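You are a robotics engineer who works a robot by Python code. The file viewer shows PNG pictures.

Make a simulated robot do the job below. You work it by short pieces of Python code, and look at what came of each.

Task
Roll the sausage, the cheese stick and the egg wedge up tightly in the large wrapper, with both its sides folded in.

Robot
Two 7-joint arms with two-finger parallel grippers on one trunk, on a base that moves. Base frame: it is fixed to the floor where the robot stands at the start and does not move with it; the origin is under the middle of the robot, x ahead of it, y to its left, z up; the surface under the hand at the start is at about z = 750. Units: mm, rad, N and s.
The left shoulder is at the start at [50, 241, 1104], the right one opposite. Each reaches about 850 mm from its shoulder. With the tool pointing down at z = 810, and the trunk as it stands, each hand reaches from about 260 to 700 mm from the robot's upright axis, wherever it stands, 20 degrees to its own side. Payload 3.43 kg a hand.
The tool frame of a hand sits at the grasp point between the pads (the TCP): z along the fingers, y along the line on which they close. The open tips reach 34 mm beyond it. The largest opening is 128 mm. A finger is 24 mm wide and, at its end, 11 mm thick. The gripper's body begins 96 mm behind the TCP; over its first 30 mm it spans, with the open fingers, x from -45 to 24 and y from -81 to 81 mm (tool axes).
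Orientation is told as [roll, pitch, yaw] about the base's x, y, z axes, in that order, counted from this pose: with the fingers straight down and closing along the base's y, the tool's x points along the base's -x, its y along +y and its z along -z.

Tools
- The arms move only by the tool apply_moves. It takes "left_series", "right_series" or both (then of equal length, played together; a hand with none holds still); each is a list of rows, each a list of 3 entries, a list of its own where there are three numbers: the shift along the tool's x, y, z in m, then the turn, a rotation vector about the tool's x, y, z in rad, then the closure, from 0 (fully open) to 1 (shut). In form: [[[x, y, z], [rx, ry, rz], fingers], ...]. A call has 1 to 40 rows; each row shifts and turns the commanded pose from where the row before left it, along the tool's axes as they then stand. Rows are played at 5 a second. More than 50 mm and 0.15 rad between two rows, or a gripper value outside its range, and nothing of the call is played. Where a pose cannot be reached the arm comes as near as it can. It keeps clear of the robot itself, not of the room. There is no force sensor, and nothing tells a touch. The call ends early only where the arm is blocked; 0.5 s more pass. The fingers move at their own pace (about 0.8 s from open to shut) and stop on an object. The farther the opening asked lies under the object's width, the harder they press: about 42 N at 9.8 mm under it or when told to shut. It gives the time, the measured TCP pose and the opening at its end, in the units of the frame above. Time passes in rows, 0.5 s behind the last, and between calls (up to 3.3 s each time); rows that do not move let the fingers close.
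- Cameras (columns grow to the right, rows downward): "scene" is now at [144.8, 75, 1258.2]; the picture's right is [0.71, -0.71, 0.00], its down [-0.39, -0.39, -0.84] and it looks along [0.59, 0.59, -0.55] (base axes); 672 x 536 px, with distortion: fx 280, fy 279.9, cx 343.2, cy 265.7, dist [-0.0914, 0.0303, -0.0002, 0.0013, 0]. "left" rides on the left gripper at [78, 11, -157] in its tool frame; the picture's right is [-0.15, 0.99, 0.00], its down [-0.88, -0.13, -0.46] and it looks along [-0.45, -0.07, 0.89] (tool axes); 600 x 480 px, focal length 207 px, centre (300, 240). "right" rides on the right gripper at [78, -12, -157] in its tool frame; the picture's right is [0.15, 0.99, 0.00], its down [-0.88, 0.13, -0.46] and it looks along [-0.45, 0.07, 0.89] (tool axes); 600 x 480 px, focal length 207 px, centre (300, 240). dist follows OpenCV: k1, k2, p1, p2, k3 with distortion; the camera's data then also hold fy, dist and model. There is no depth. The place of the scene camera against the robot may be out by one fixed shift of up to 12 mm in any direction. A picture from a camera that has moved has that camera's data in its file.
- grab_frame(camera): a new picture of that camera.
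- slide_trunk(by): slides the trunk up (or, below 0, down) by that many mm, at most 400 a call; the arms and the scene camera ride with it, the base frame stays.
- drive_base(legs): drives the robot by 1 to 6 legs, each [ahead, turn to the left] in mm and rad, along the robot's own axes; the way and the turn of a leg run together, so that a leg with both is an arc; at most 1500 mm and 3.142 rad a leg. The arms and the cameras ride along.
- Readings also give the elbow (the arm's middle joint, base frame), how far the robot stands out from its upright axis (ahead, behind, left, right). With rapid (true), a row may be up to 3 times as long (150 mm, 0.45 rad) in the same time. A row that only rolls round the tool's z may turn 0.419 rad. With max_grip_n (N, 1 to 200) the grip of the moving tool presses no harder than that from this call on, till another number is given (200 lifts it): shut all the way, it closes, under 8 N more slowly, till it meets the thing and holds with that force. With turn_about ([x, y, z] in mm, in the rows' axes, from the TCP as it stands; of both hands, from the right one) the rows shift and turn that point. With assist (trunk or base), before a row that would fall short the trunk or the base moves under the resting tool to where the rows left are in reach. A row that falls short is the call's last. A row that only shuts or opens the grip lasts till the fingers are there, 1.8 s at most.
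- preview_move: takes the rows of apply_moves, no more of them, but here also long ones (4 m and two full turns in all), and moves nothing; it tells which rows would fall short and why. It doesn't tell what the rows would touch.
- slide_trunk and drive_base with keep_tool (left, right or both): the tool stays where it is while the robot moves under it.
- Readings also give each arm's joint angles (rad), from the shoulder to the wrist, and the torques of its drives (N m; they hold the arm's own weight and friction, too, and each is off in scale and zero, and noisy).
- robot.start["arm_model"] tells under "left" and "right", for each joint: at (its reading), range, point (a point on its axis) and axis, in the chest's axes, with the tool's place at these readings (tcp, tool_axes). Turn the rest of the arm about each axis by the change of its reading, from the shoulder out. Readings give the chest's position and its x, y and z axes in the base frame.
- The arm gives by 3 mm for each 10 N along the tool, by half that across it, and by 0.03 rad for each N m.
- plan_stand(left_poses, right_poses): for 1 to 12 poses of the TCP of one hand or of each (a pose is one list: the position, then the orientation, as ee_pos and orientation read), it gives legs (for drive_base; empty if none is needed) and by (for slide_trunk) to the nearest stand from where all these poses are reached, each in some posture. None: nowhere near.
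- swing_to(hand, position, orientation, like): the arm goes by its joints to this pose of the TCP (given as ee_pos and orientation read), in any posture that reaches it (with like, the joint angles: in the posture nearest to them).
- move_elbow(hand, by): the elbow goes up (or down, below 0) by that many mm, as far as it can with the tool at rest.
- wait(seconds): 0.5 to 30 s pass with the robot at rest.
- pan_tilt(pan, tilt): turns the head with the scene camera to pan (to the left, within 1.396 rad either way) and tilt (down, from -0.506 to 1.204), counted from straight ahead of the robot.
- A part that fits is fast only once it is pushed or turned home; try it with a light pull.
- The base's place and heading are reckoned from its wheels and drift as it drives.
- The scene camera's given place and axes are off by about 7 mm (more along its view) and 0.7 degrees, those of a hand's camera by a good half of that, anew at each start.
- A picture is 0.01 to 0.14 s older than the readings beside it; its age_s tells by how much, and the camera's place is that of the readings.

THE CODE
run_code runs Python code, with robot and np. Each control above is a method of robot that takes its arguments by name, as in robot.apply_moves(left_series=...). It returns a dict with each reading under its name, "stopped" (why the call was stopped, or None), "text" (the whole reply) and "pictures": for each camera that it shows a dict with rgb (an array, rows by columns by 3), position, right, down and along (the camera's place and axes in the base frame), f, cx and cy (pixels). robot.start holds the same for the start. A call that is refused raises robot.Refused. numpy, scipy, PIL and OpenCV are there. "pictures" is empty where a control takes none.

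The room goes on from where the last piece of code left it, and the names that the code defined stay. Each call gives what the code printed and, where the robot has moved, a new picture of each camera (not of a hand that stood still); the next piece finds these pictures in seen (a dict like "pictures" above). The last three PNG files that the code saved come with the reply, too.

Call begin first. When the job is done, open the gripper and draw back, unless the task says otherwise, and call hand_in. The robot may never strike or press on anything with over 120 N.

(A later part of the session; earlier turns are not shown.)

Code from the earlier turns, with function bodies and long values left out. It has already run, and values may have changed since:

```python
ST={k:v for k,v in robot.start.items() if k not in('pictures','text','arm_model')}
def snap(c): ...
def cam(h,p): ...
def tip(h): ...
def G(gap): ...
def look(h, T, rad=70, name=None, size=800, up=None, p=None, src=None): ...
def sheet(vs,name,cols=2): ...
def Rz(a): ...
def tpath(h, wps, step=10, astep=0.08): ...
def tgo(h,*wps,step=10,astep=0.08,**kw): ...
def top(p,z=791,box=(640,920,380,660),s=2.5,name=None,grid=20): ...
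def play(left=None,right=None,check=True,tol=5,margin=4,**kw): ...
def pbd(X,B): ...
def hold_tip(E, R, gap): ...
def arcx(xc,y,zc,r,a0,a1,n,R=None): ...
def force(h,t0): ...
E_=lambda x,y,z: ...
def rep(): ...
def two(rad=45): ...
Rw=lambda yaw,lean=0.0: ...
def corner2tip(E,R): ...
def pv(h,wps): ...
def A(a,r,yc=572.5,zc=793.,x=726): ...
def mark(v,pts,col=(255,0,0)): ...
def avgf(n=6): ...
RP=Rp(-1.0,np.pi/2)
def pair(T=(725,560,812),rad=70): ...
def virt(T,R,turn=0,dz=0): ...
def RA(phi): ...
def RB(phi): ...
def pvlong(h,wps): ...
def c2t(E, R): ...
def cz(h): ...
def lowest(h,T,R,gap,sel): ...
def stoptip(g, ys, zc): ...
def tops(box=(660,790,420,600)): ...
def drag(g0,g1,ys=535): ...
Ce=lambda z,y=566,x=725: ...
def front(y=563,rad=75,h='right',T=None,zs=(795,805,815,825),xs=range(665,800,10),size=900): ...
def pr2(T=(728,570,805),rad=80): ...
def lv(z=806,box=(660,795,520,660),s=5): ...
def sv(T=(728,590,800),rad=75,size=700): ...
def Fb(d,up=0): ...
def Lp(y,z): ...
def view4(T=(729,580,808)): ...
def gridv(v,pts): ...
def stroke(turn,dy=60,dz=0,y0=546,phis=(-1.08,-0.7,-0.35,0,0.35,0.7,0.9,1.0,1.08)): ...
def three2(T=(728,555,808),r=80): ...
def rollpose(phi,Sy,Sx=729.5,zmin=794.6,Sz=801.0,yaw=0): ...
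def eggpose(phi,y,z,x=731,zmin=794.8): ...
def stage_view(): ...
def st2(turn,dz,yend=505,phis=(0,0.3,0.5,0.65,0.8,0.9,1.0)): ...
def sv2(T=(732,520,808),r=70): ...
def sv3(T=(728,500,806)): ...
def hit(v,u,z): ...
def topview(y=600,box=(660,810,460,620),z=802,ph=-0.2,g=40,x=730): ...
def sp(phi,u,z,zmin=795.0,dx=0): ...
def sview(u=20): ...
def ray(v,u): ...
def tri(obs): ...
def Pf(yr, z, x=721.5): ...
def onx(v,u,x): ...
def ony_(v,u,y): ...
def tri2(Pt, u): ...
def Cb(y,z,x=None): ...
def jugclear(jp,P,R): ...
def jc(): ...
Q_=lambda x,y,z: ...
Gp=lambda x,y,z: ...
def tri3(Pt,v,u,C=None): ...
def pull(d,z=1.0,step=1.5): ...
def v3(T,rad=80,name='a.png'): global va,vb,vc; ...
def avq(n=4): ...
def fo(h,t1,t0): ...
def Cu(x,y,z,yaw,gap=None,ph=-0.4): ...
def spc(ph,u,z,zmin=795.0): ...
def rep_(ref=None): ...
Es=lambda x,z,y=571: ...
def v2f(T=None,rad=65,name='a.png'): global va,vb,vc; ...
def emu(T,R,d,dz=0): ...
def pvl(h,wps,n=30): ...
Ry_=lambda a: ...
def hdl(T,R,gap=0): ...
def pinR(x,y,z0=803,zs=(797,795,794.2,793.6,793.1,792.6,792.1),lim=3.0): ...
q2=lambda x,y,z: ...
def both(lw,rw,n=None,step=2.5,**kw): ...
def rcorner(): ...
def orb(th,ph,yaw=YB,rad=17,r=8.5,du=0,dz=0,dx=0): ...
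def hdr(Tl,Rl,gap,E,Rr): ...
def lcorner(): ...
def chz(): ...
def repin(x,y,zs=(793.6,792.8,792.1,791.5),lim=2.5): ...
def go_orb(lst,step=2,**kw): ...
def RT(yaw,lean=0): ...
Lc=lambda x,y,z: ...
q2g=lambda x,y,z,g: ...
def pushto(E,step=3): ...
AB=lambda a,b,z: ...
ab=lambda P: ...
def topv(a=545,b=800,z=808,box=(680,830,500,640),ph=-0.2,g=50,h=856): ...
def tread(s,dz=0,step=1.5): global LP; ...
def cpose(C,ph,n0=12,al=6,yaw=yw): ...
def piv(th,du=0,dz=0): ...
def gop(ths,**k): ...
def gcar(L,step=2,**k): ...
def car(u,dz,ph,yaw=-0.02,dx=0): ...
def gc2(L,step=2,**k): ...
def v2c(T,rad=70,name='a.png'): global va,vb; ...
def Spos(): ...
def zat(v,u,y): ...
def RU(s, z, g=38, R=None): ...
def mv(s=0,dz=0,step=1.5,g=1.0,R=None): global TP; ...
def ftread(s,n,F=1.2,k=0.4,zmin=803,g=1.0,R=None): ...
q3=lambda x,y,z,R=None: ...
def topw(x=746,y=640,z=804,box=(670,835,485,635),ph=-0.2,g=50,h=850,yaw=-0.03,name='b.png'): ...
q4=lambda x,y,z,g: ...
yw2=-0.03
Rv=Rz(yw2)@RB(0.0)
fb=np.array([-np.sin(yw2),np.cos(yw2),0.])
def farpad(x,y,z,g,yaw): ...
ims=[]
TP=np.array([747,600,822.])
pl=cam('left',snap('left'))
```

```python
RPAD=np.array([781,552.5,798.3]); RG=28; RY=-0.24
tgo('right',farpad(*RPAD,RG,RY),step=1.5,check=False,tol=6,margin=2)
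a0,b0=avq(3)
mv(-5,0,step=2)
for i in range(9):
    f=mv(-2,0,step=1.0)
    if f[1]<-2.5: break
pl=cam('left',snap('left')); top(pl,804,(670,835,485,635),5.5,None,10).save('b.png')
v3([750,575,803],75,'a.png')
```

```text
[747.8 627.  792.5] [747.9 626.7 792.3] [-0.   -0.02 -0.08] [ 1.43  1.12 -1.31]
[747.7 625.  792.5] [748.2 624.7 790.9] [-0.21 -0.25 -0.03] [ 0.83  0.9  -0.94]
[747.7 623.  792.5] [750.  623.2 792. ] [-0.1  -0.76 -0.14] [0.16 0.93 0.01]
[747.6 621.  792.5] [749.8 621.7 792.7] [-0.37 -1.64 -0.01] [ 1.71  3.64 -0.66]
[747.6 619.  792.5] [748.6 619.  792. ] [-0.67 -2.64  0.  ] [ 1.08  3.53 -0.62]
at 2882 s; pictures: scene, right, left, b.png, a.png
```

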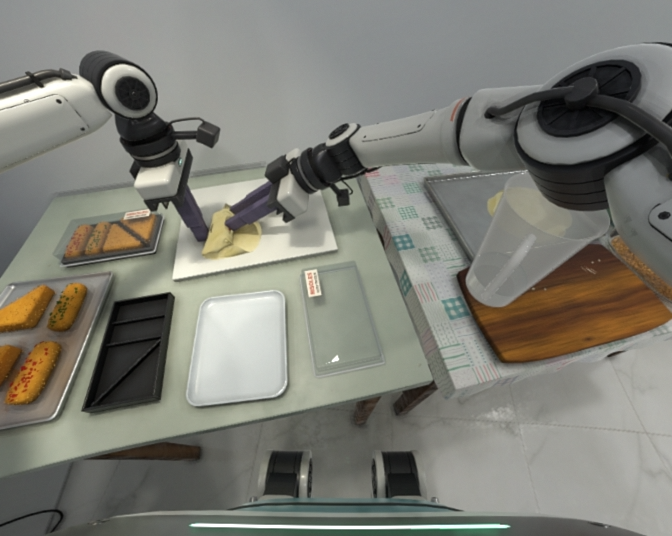

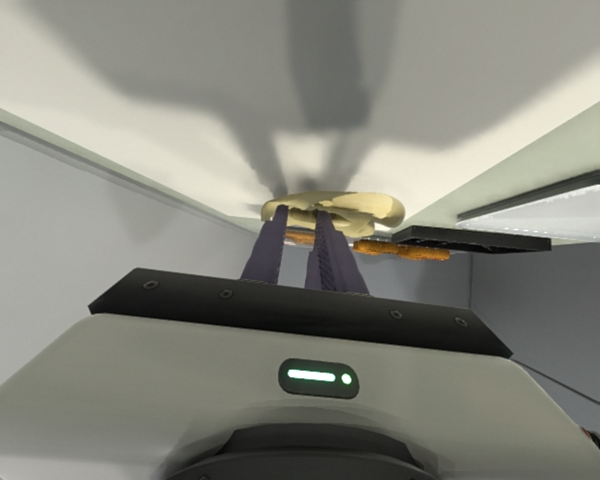

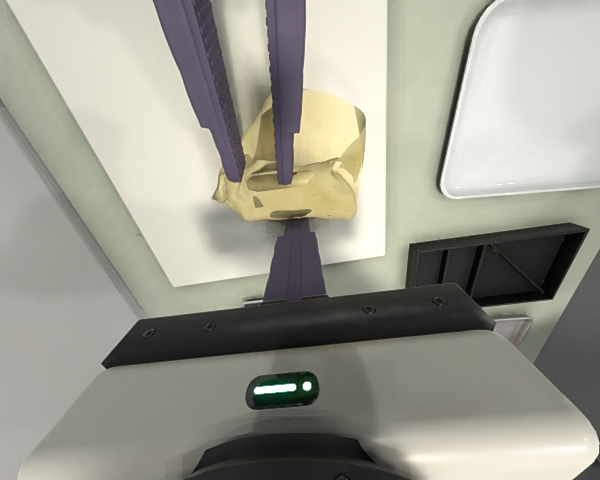

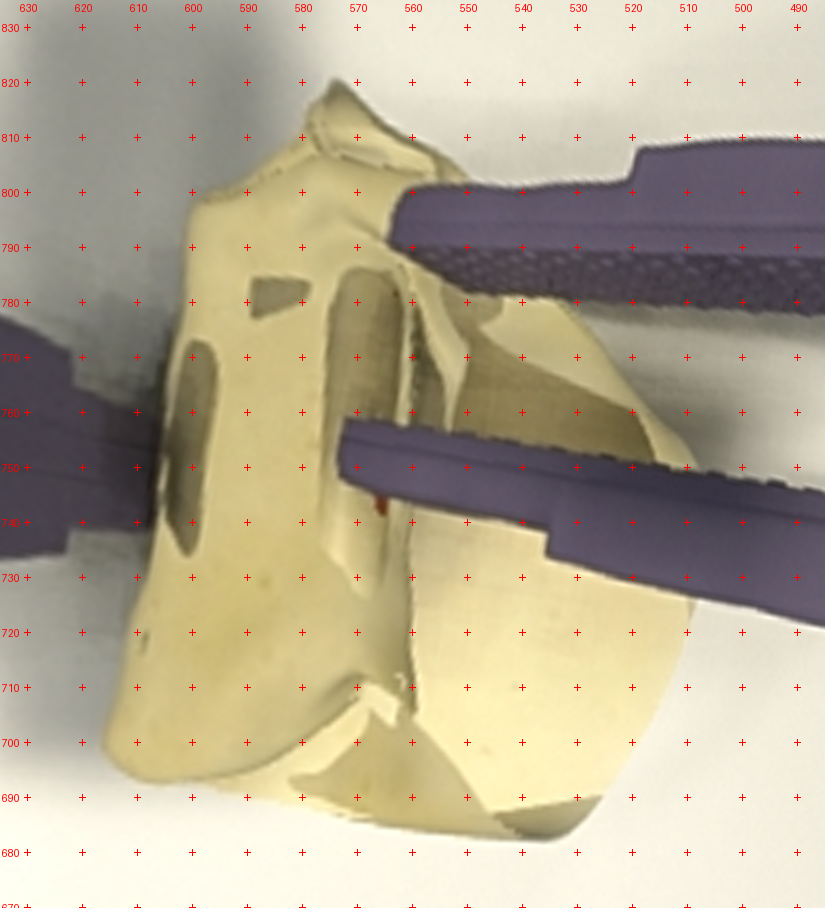

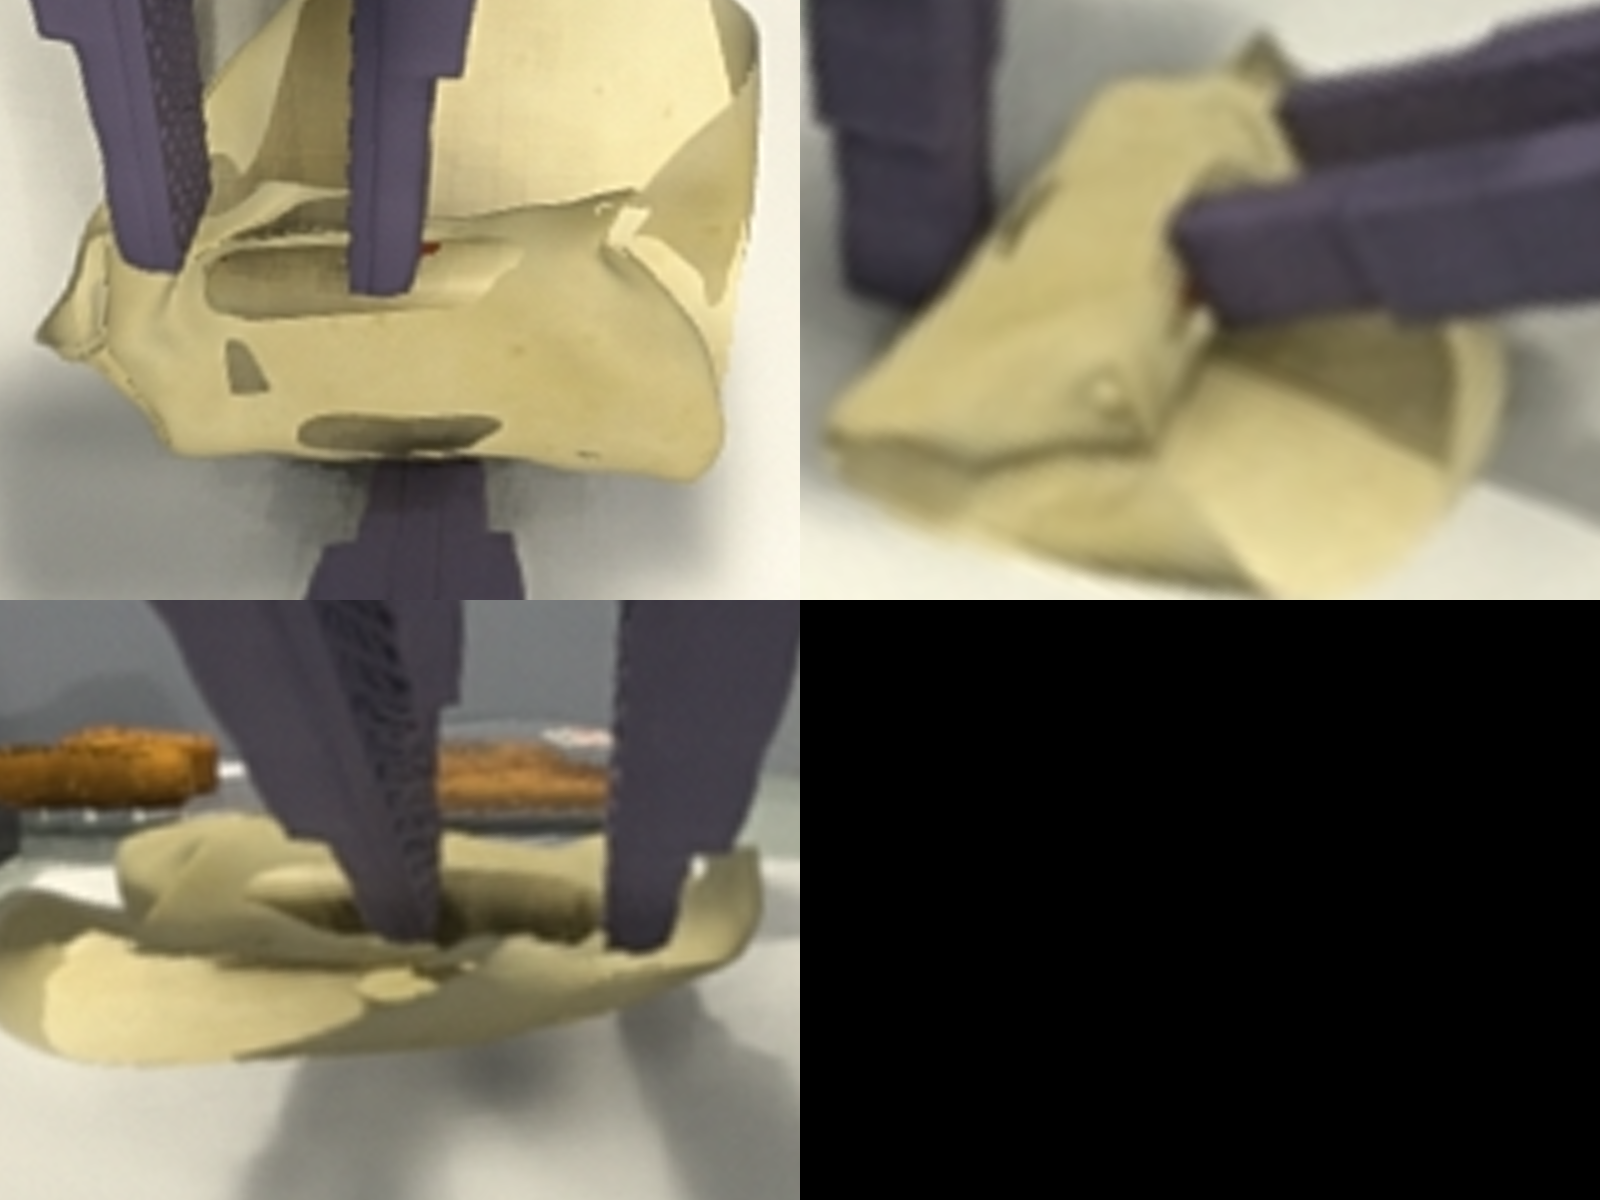

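```python
ds=0
for i in range(8):
    f=mv(ds,2.0,step=1.0)
    ds=float(np.clip((-f[1]-3.2)*0.6,-2.0,0.5))
ds=-1.0
for i in range(8):
    f=mv(ds,1.3,step=1.0)
    F=np.hypot(f[1],min(f[2]-0.5,0))
    ds=float(np.clip(-0.9+(F-3.0)*0.6,-2.5,0.3))
pl=cam('left',snap('left')); top(pl,815,(670,835,485,635),5.5,None,10).save('b.png')
v3([750,575,808],75,'a.png')
print(rcorner())
```

```text
[747.6 619.  794.5] [748.6 619.7 794. ] [-0.64 -2.25  0.75] [ 0.79  3.4  -1.15]
[747.6 618.4 796.5] [748.  618.  795.3] [-0.89 -2.9   0.67] [ 2.84  5.28 -2.83]
[747.5 618.2 798.5] [748.  617.2 798.5] [-0.27 -1.4   0.86] [ 0.77  2.59 -2.34]
[747.5 617.2 800.5] [749.6 617.  800.4] [-0.57 -1.89  0.74] [ 1.73  3.96 -2.77]
[747.5 616.4 802.5] [748.6 616.5 803.8] [-0.36 -2.42  0.51] [ 1.19  3.74 -1.99]
[747.5 615.9 804.5] [747.9 615.6 805.2] [-0.51 -2.41  0.47] [ 1.35  3.52 -2.73]
[747.5 615.4 806.5] [748.1 614.4 807.6] [-0.67 -1.61 -0.42] [ 1.09  2.51 -1.76]
[747.4 614.5 808.5] [747.6 614.5 808.7] [-0.23 -1.01 -0.26] [ 1.3   2.49 -1.62]
[747.4 613.5 809.8] [748.5 611.  811.8] [-0.08 -1.58 -0.53] [ 1.79  3.03 -1.92]
[747.4 611.9 811.1] [748.8 610.5 812. ] [-0.32 -1.64 -0.68] [ 1.39  3.06 -2.38]
[747.3 610.4 812.4] [748.1 610.6 813.5] [-0.16 -1.19 -0.19] [ 0.45  1.87 -1.65]
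[747.3 608.6 813.7] [747.5 608.2 813.3] [ 0.14 -0.37  0.25] [ 0.53  1.15 -1.13]
[747.2 606.1 815. ] [748.4 606.9 814.8] [ 0.17 -0.04  0.23] [ 1.3   1.53 -1.49]
[747.1 603.6 816.3] [747.4 604.9 816.2] [ 0.14 -0.47  0.34] [ 0.12  1.16 -0.58]
[747.  601.2 817.6] [746.8 601.4 817. ] [ 0.02 -1.09  0.23] [ 0.74  2.18 -0.69]
[747.  599.2 818.9] [747.9 599.5 819. ] [-0.26 -2.39  0.38] [ 1.78  4.22 -0.85]
[767.7 555.3 798. ]
at 2905 s; pictures: scene, left, b.png, a.png
```

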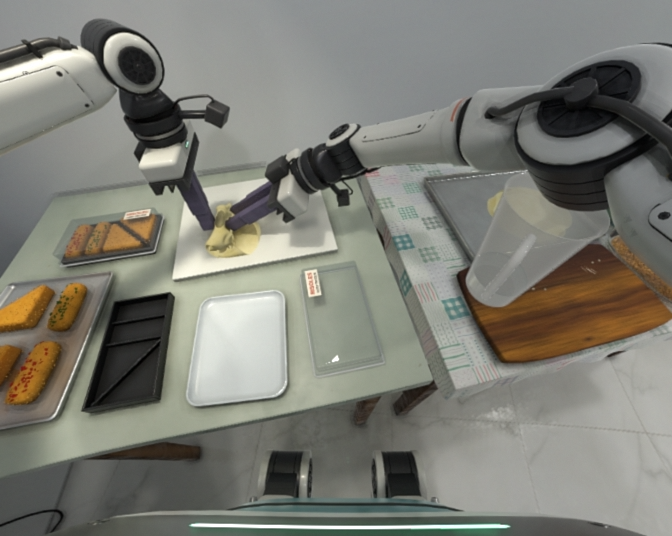

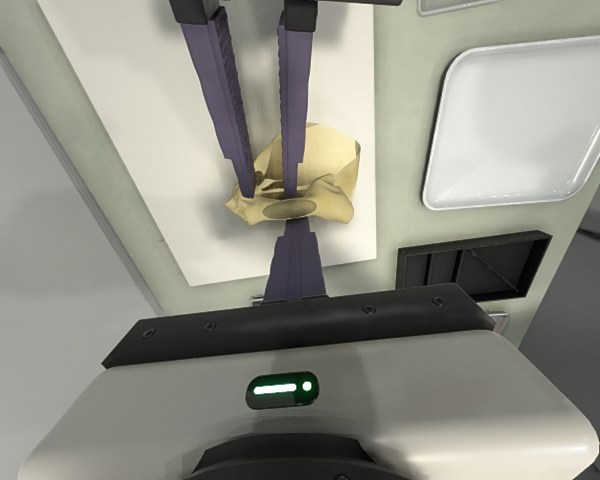

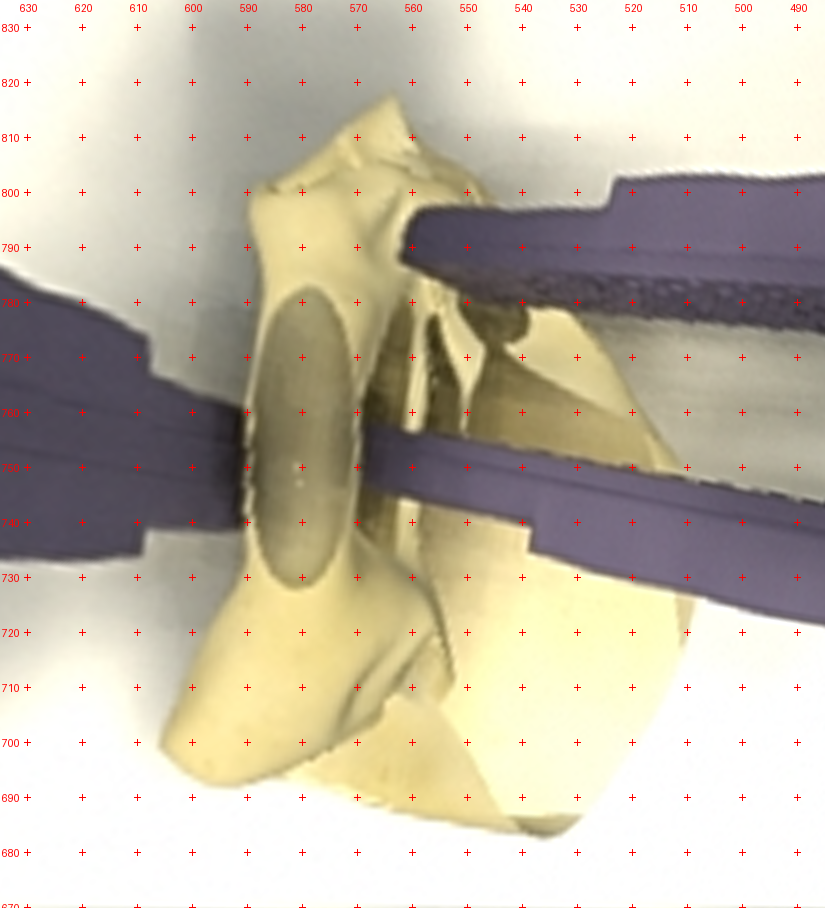

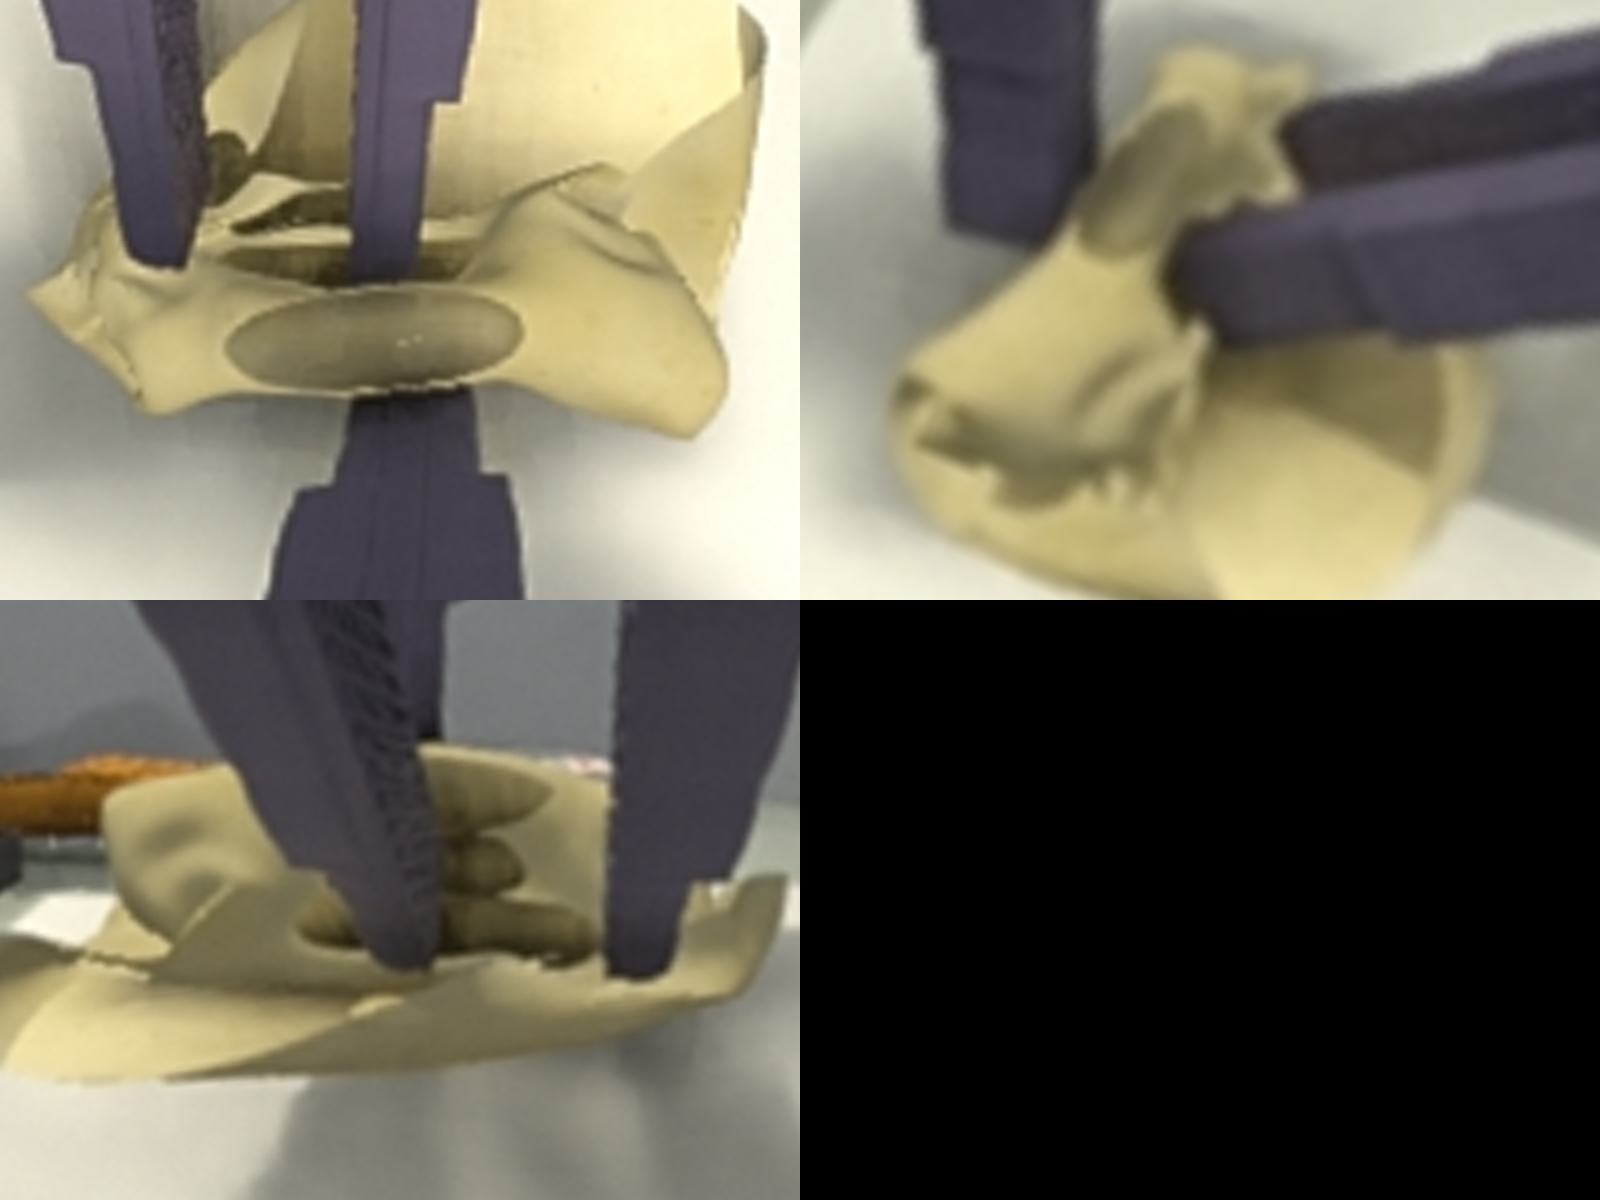

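```python
def both(sl,dzl,dr):
    global TP,RPAD
    TP=TP+sl*fb+np.array([0,0,dzl]); RPAD=RPAD+np.array(dr,float)
    L=tpath('left',[(TP,Rv,1.0)],1.0,0.08); Rr=tpath('right',[farpad(*RPAD,RG,RY)],1.0,0.08)
    play(left=L,right=Rr,check=False,tol=8,margin=2); a1,b1=avq(1)
    print(np.round(tip('left'),1),fo('left',a1,a0),rcorner(),fo('right',b1,b0))
both(-2,0.5,[-0.8,-4,0])
both(-3.5,0.5,[-1.5,-4,0])
both(-3.5,0.5,[-1.5,-4,0])
pl=cam('left',snap('left')); top(pl,815,(670,835,485,635),5.5,None,10).save('b.png')
v3([750,565,812],75,'a.png')
```

```text
[747.8 595.7 819.3] [ 0.43 -1.79  0.31] [765.  552.3 798.5] [-0.05  2.92 -0.61]
[747.9 593.1 818.9] [ 0.12 -0.43  0.36] [764.9 549.9 798.5] [ 1.94  2.89 -1.31]
[746.2 588.7 820.6] [ 0.09 -0.18  0.47] [763.  544.  797.8] [ 0.19  1.23 -0.51]
at 2910 s; pictures: scene, right, left, b.png, a.png
```

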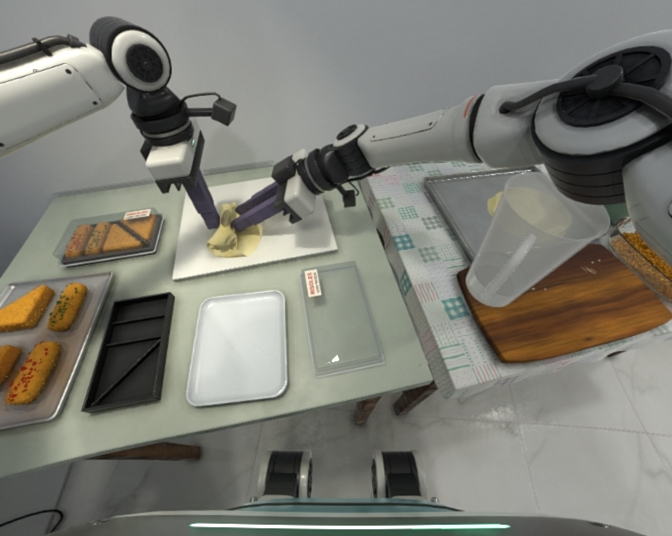

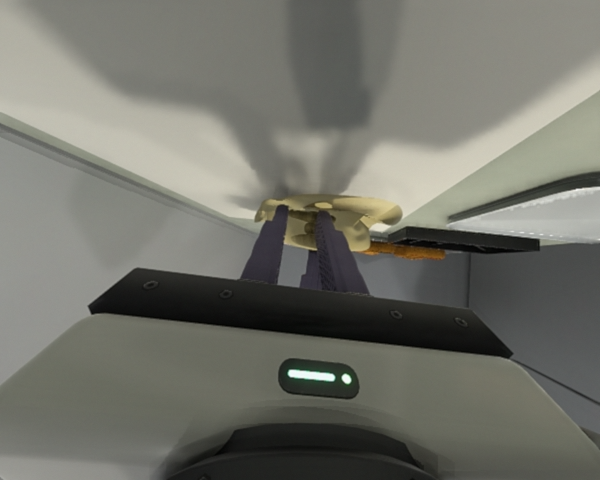

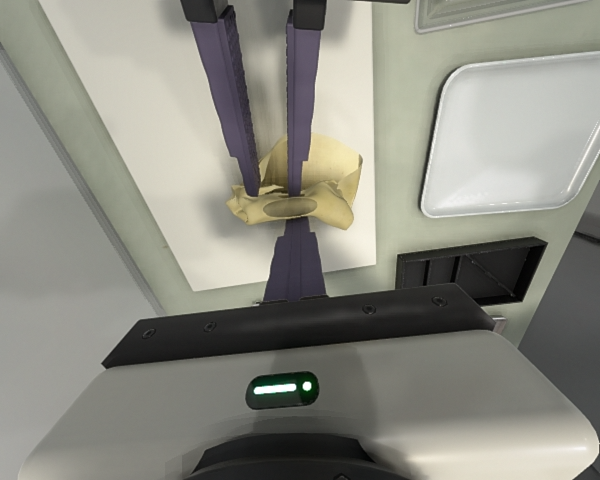

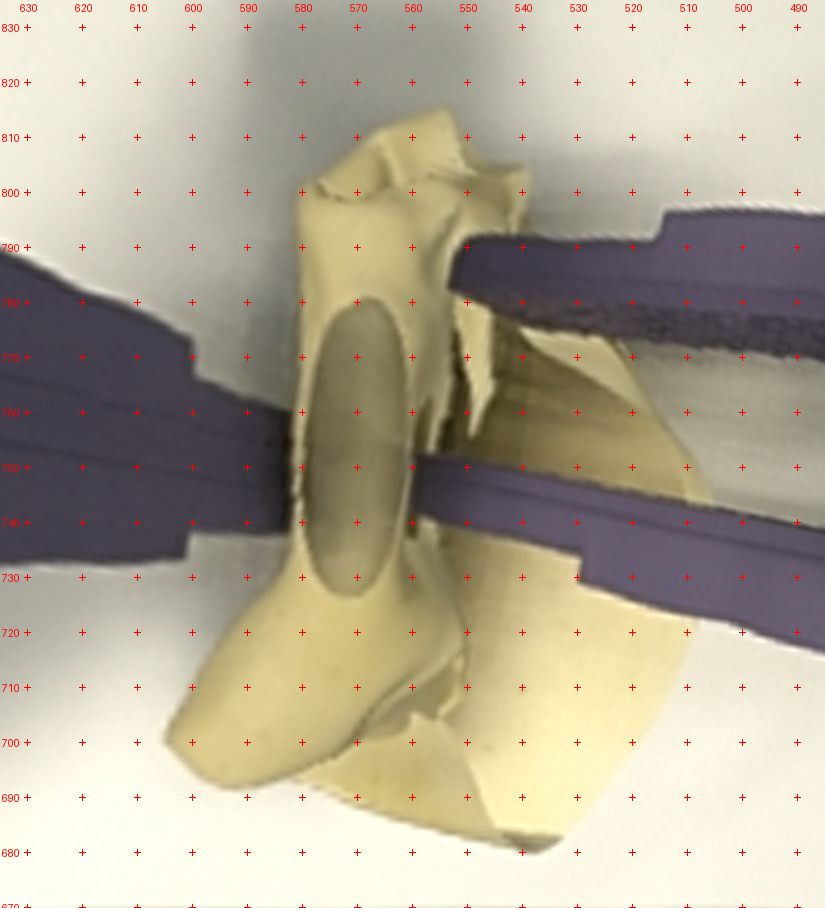

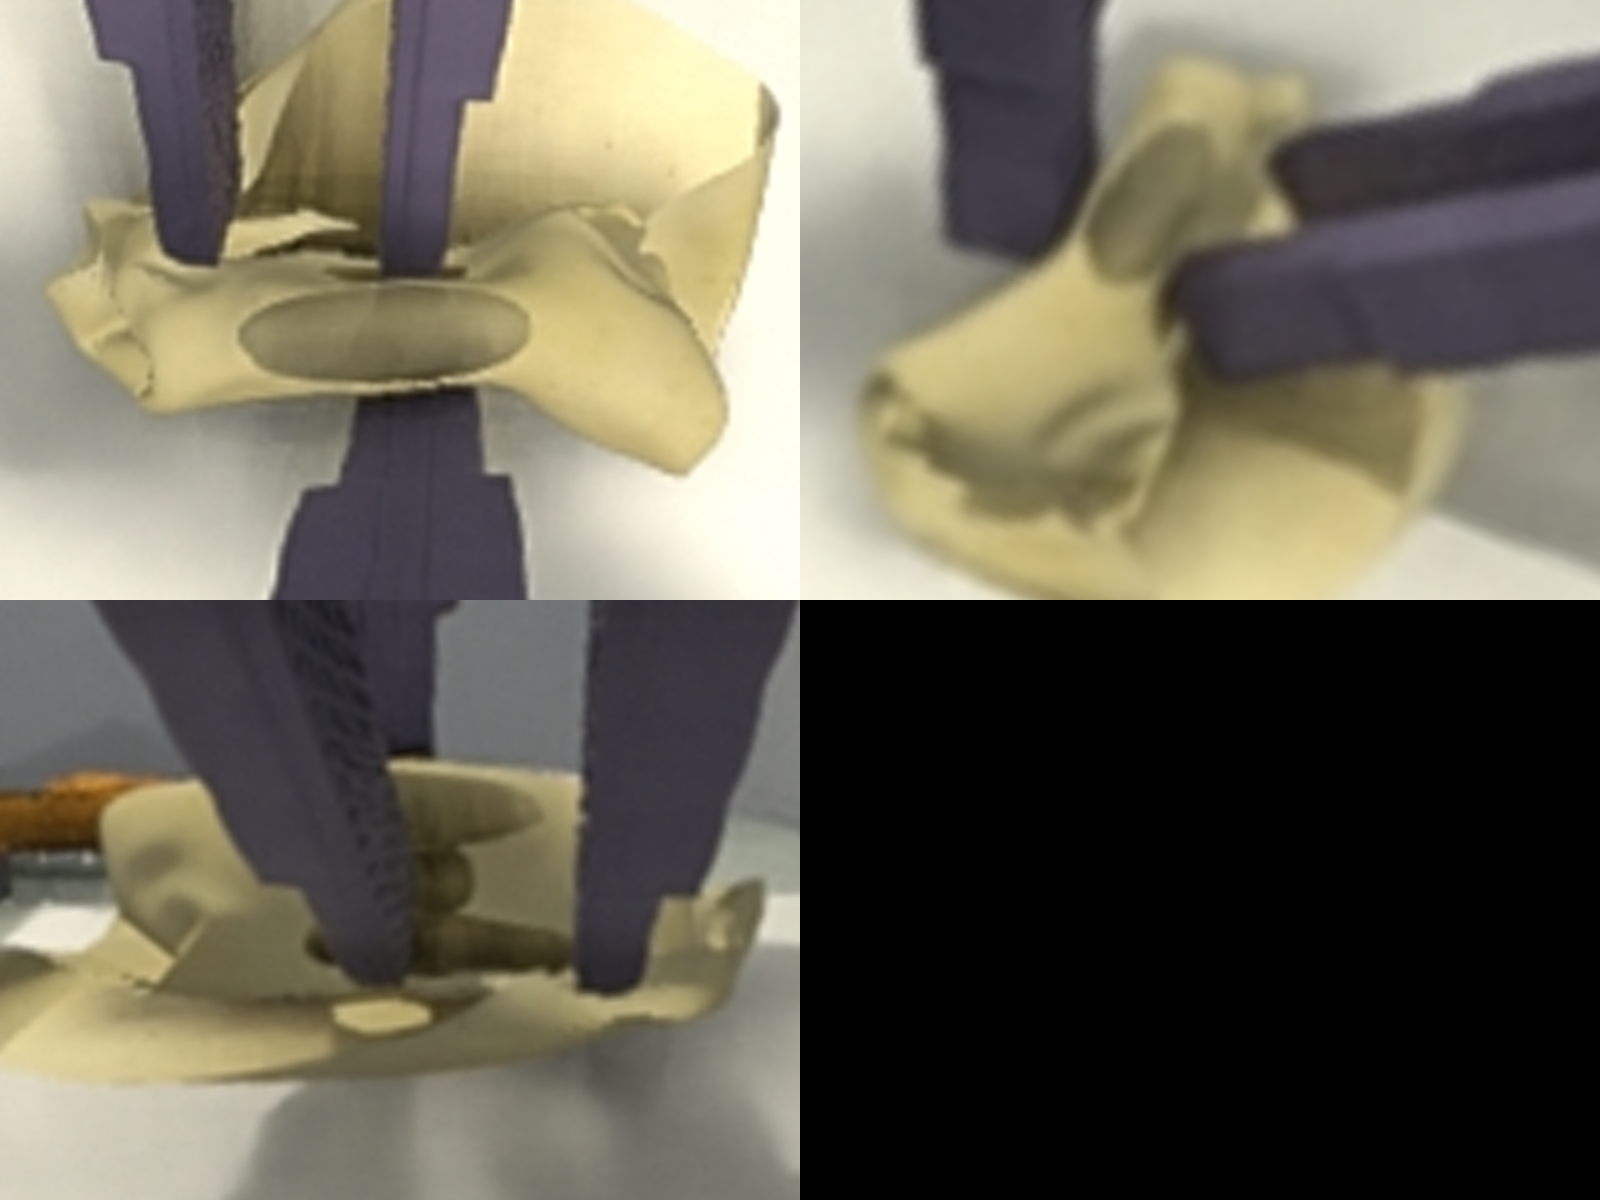

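```python
for i in range(4):
    both(-3.8,0.0,[-1.8,-4,0])
pl=cam('left',snap('left')); top(pl,815,(670,835,470,620),5.5,None,10).save('b.png')
v3([750,555,812],75,'a.png')
```

```text
[747.8 584.2 820.6] [ 0.11 -0.43  0.52] [761.4 541.8 797. ] [0.13 0.14 0.28]
[747.9 581.4 819.6] [0.08 0.01 0.94] [760.2 536.2 797.3] [ 0.92  2.03 -0.64]
[747.2 576.8 819.7] [ 0.26 -0.31  0.74] [759.  533.  797.1] [0.01 0.48 0.34]
[746.5 573.5 819.8] [ 0.09 -0.11  1.09] [755.4 528.8 797.5] [ 1.32  2.23 -0.72]
at 2918 s; pictures: scene, right, left, b.png, a.png
```

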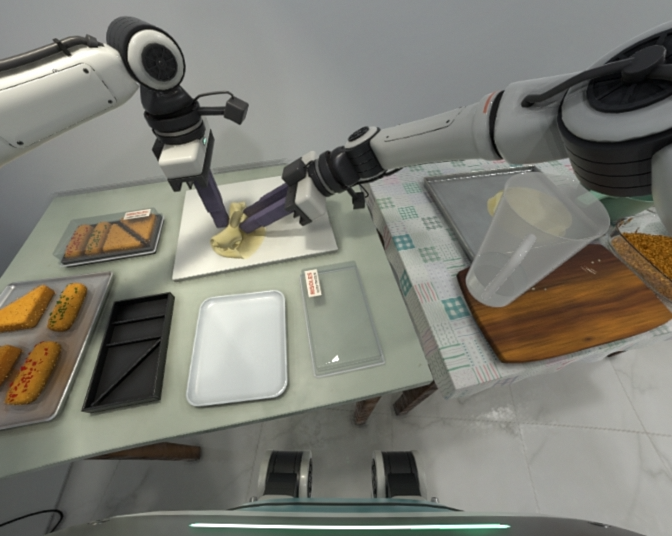

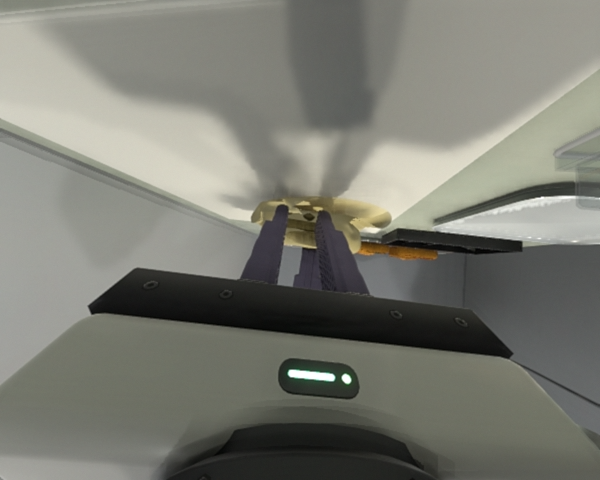

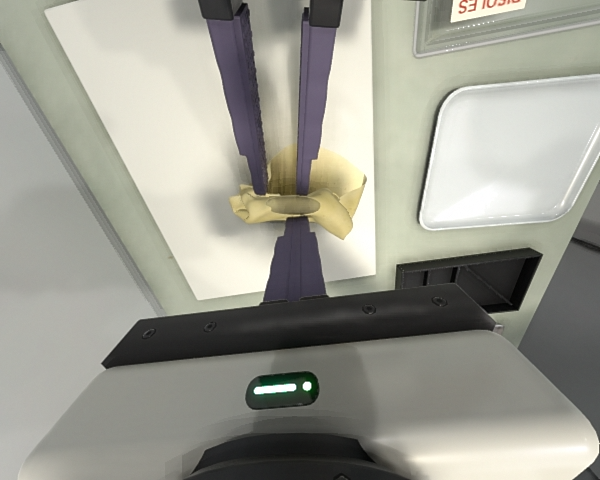

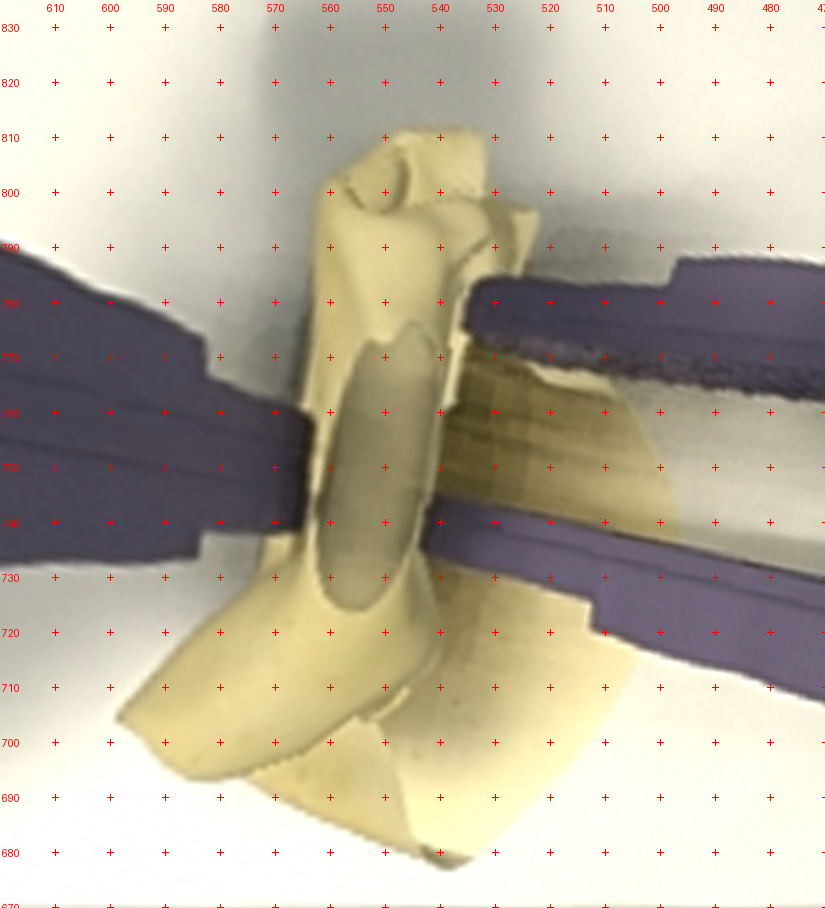

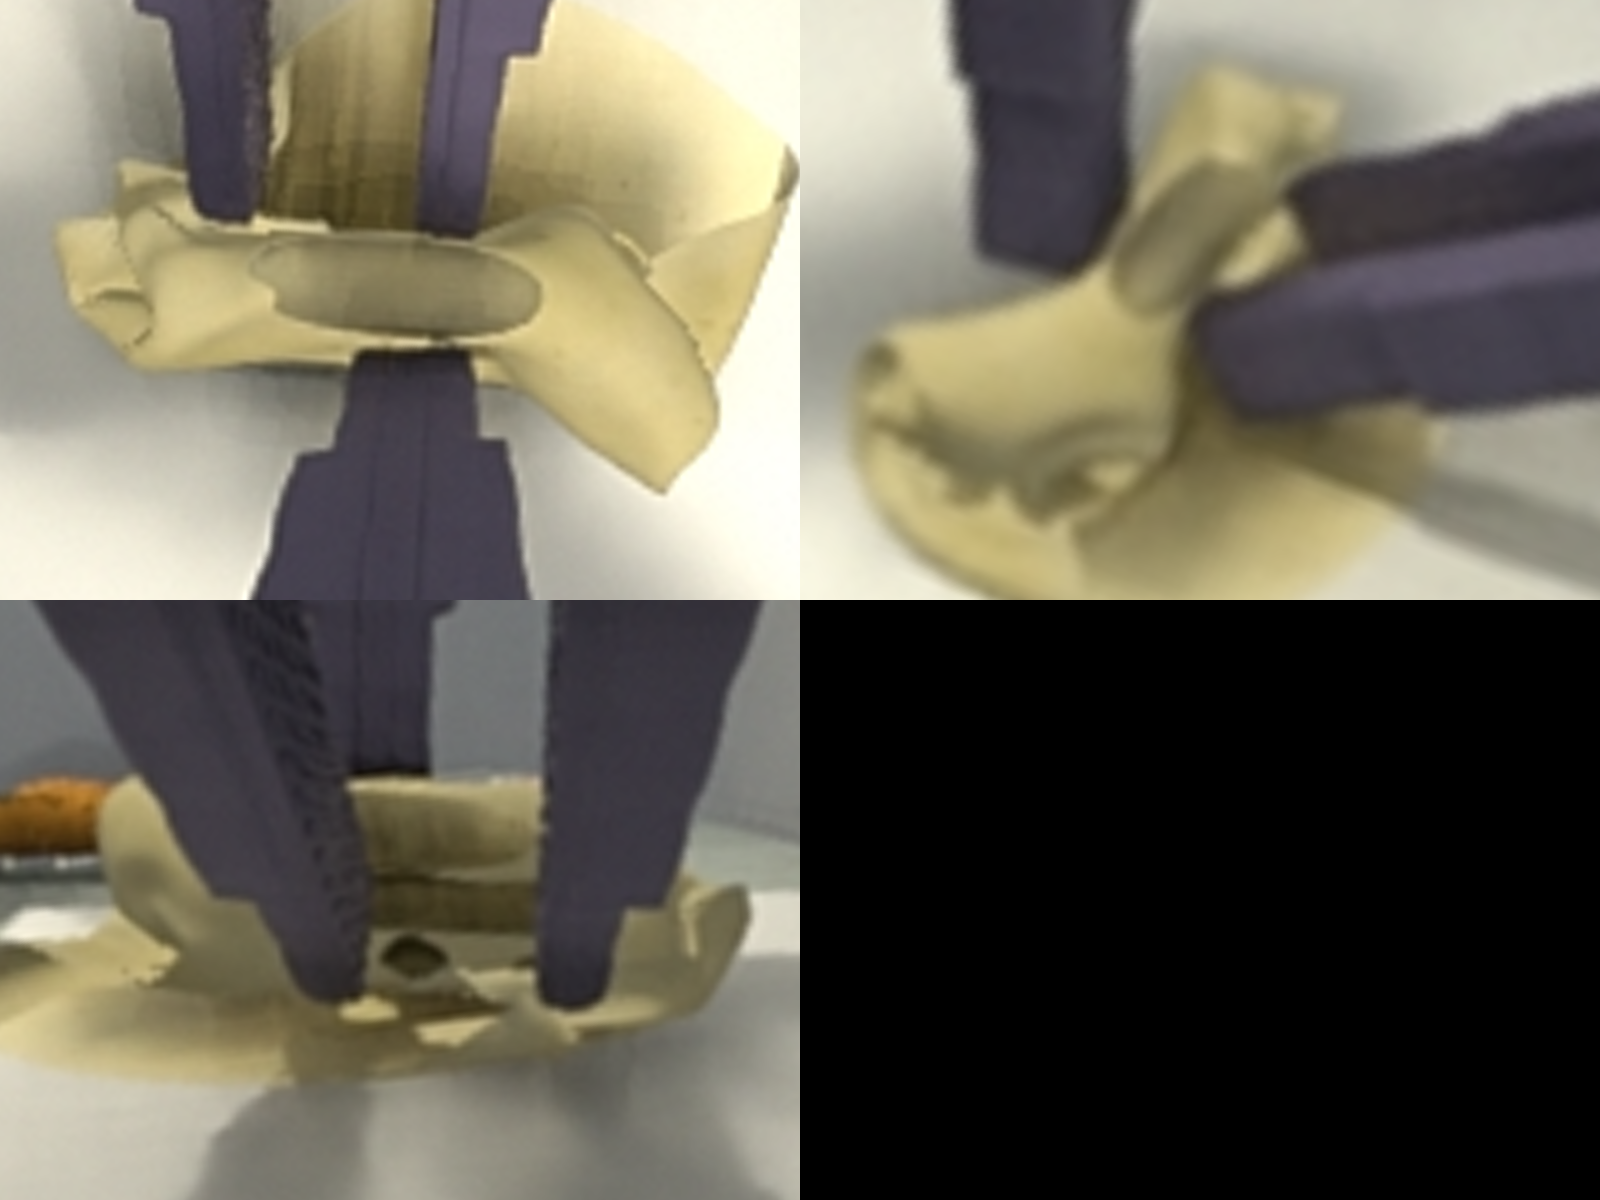

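```python
both(-3.5,0.0,[-1.0,-5,0.5])
for i in range(3):
    both(-4,-0.3,[-1.0,-5,0])
pl=cam('left',snap('left')); top(pl,812,(670,835,460,610),5.5,None,10).save('b.png')
v3([748,540,808],75,'a.png')
```

```text
[746.9 570.1 819.7] [-0.03 -0.05  1.19] [754.  522.  795.9] [-0.64  0.21  0.42]
[746.7 565.7 820. ] [ 0.07 -0.25  1.03] [753.8 518.1 796.7] [ 0.71  1.82 -0.49]
[747.5 561.  819.6] [ 0.02 -0.32  1.1 ] [751.6 514.3 796.1] [ 0.08  0.55 -0.38]
[747.7 557.3 819.4] [-0.01  0.05  1.28] [750.6 509.4 797.6] [-0.13  1.44 -0.14]
at 2926 s; pictures: scene, right, left, b.png, a.png
```

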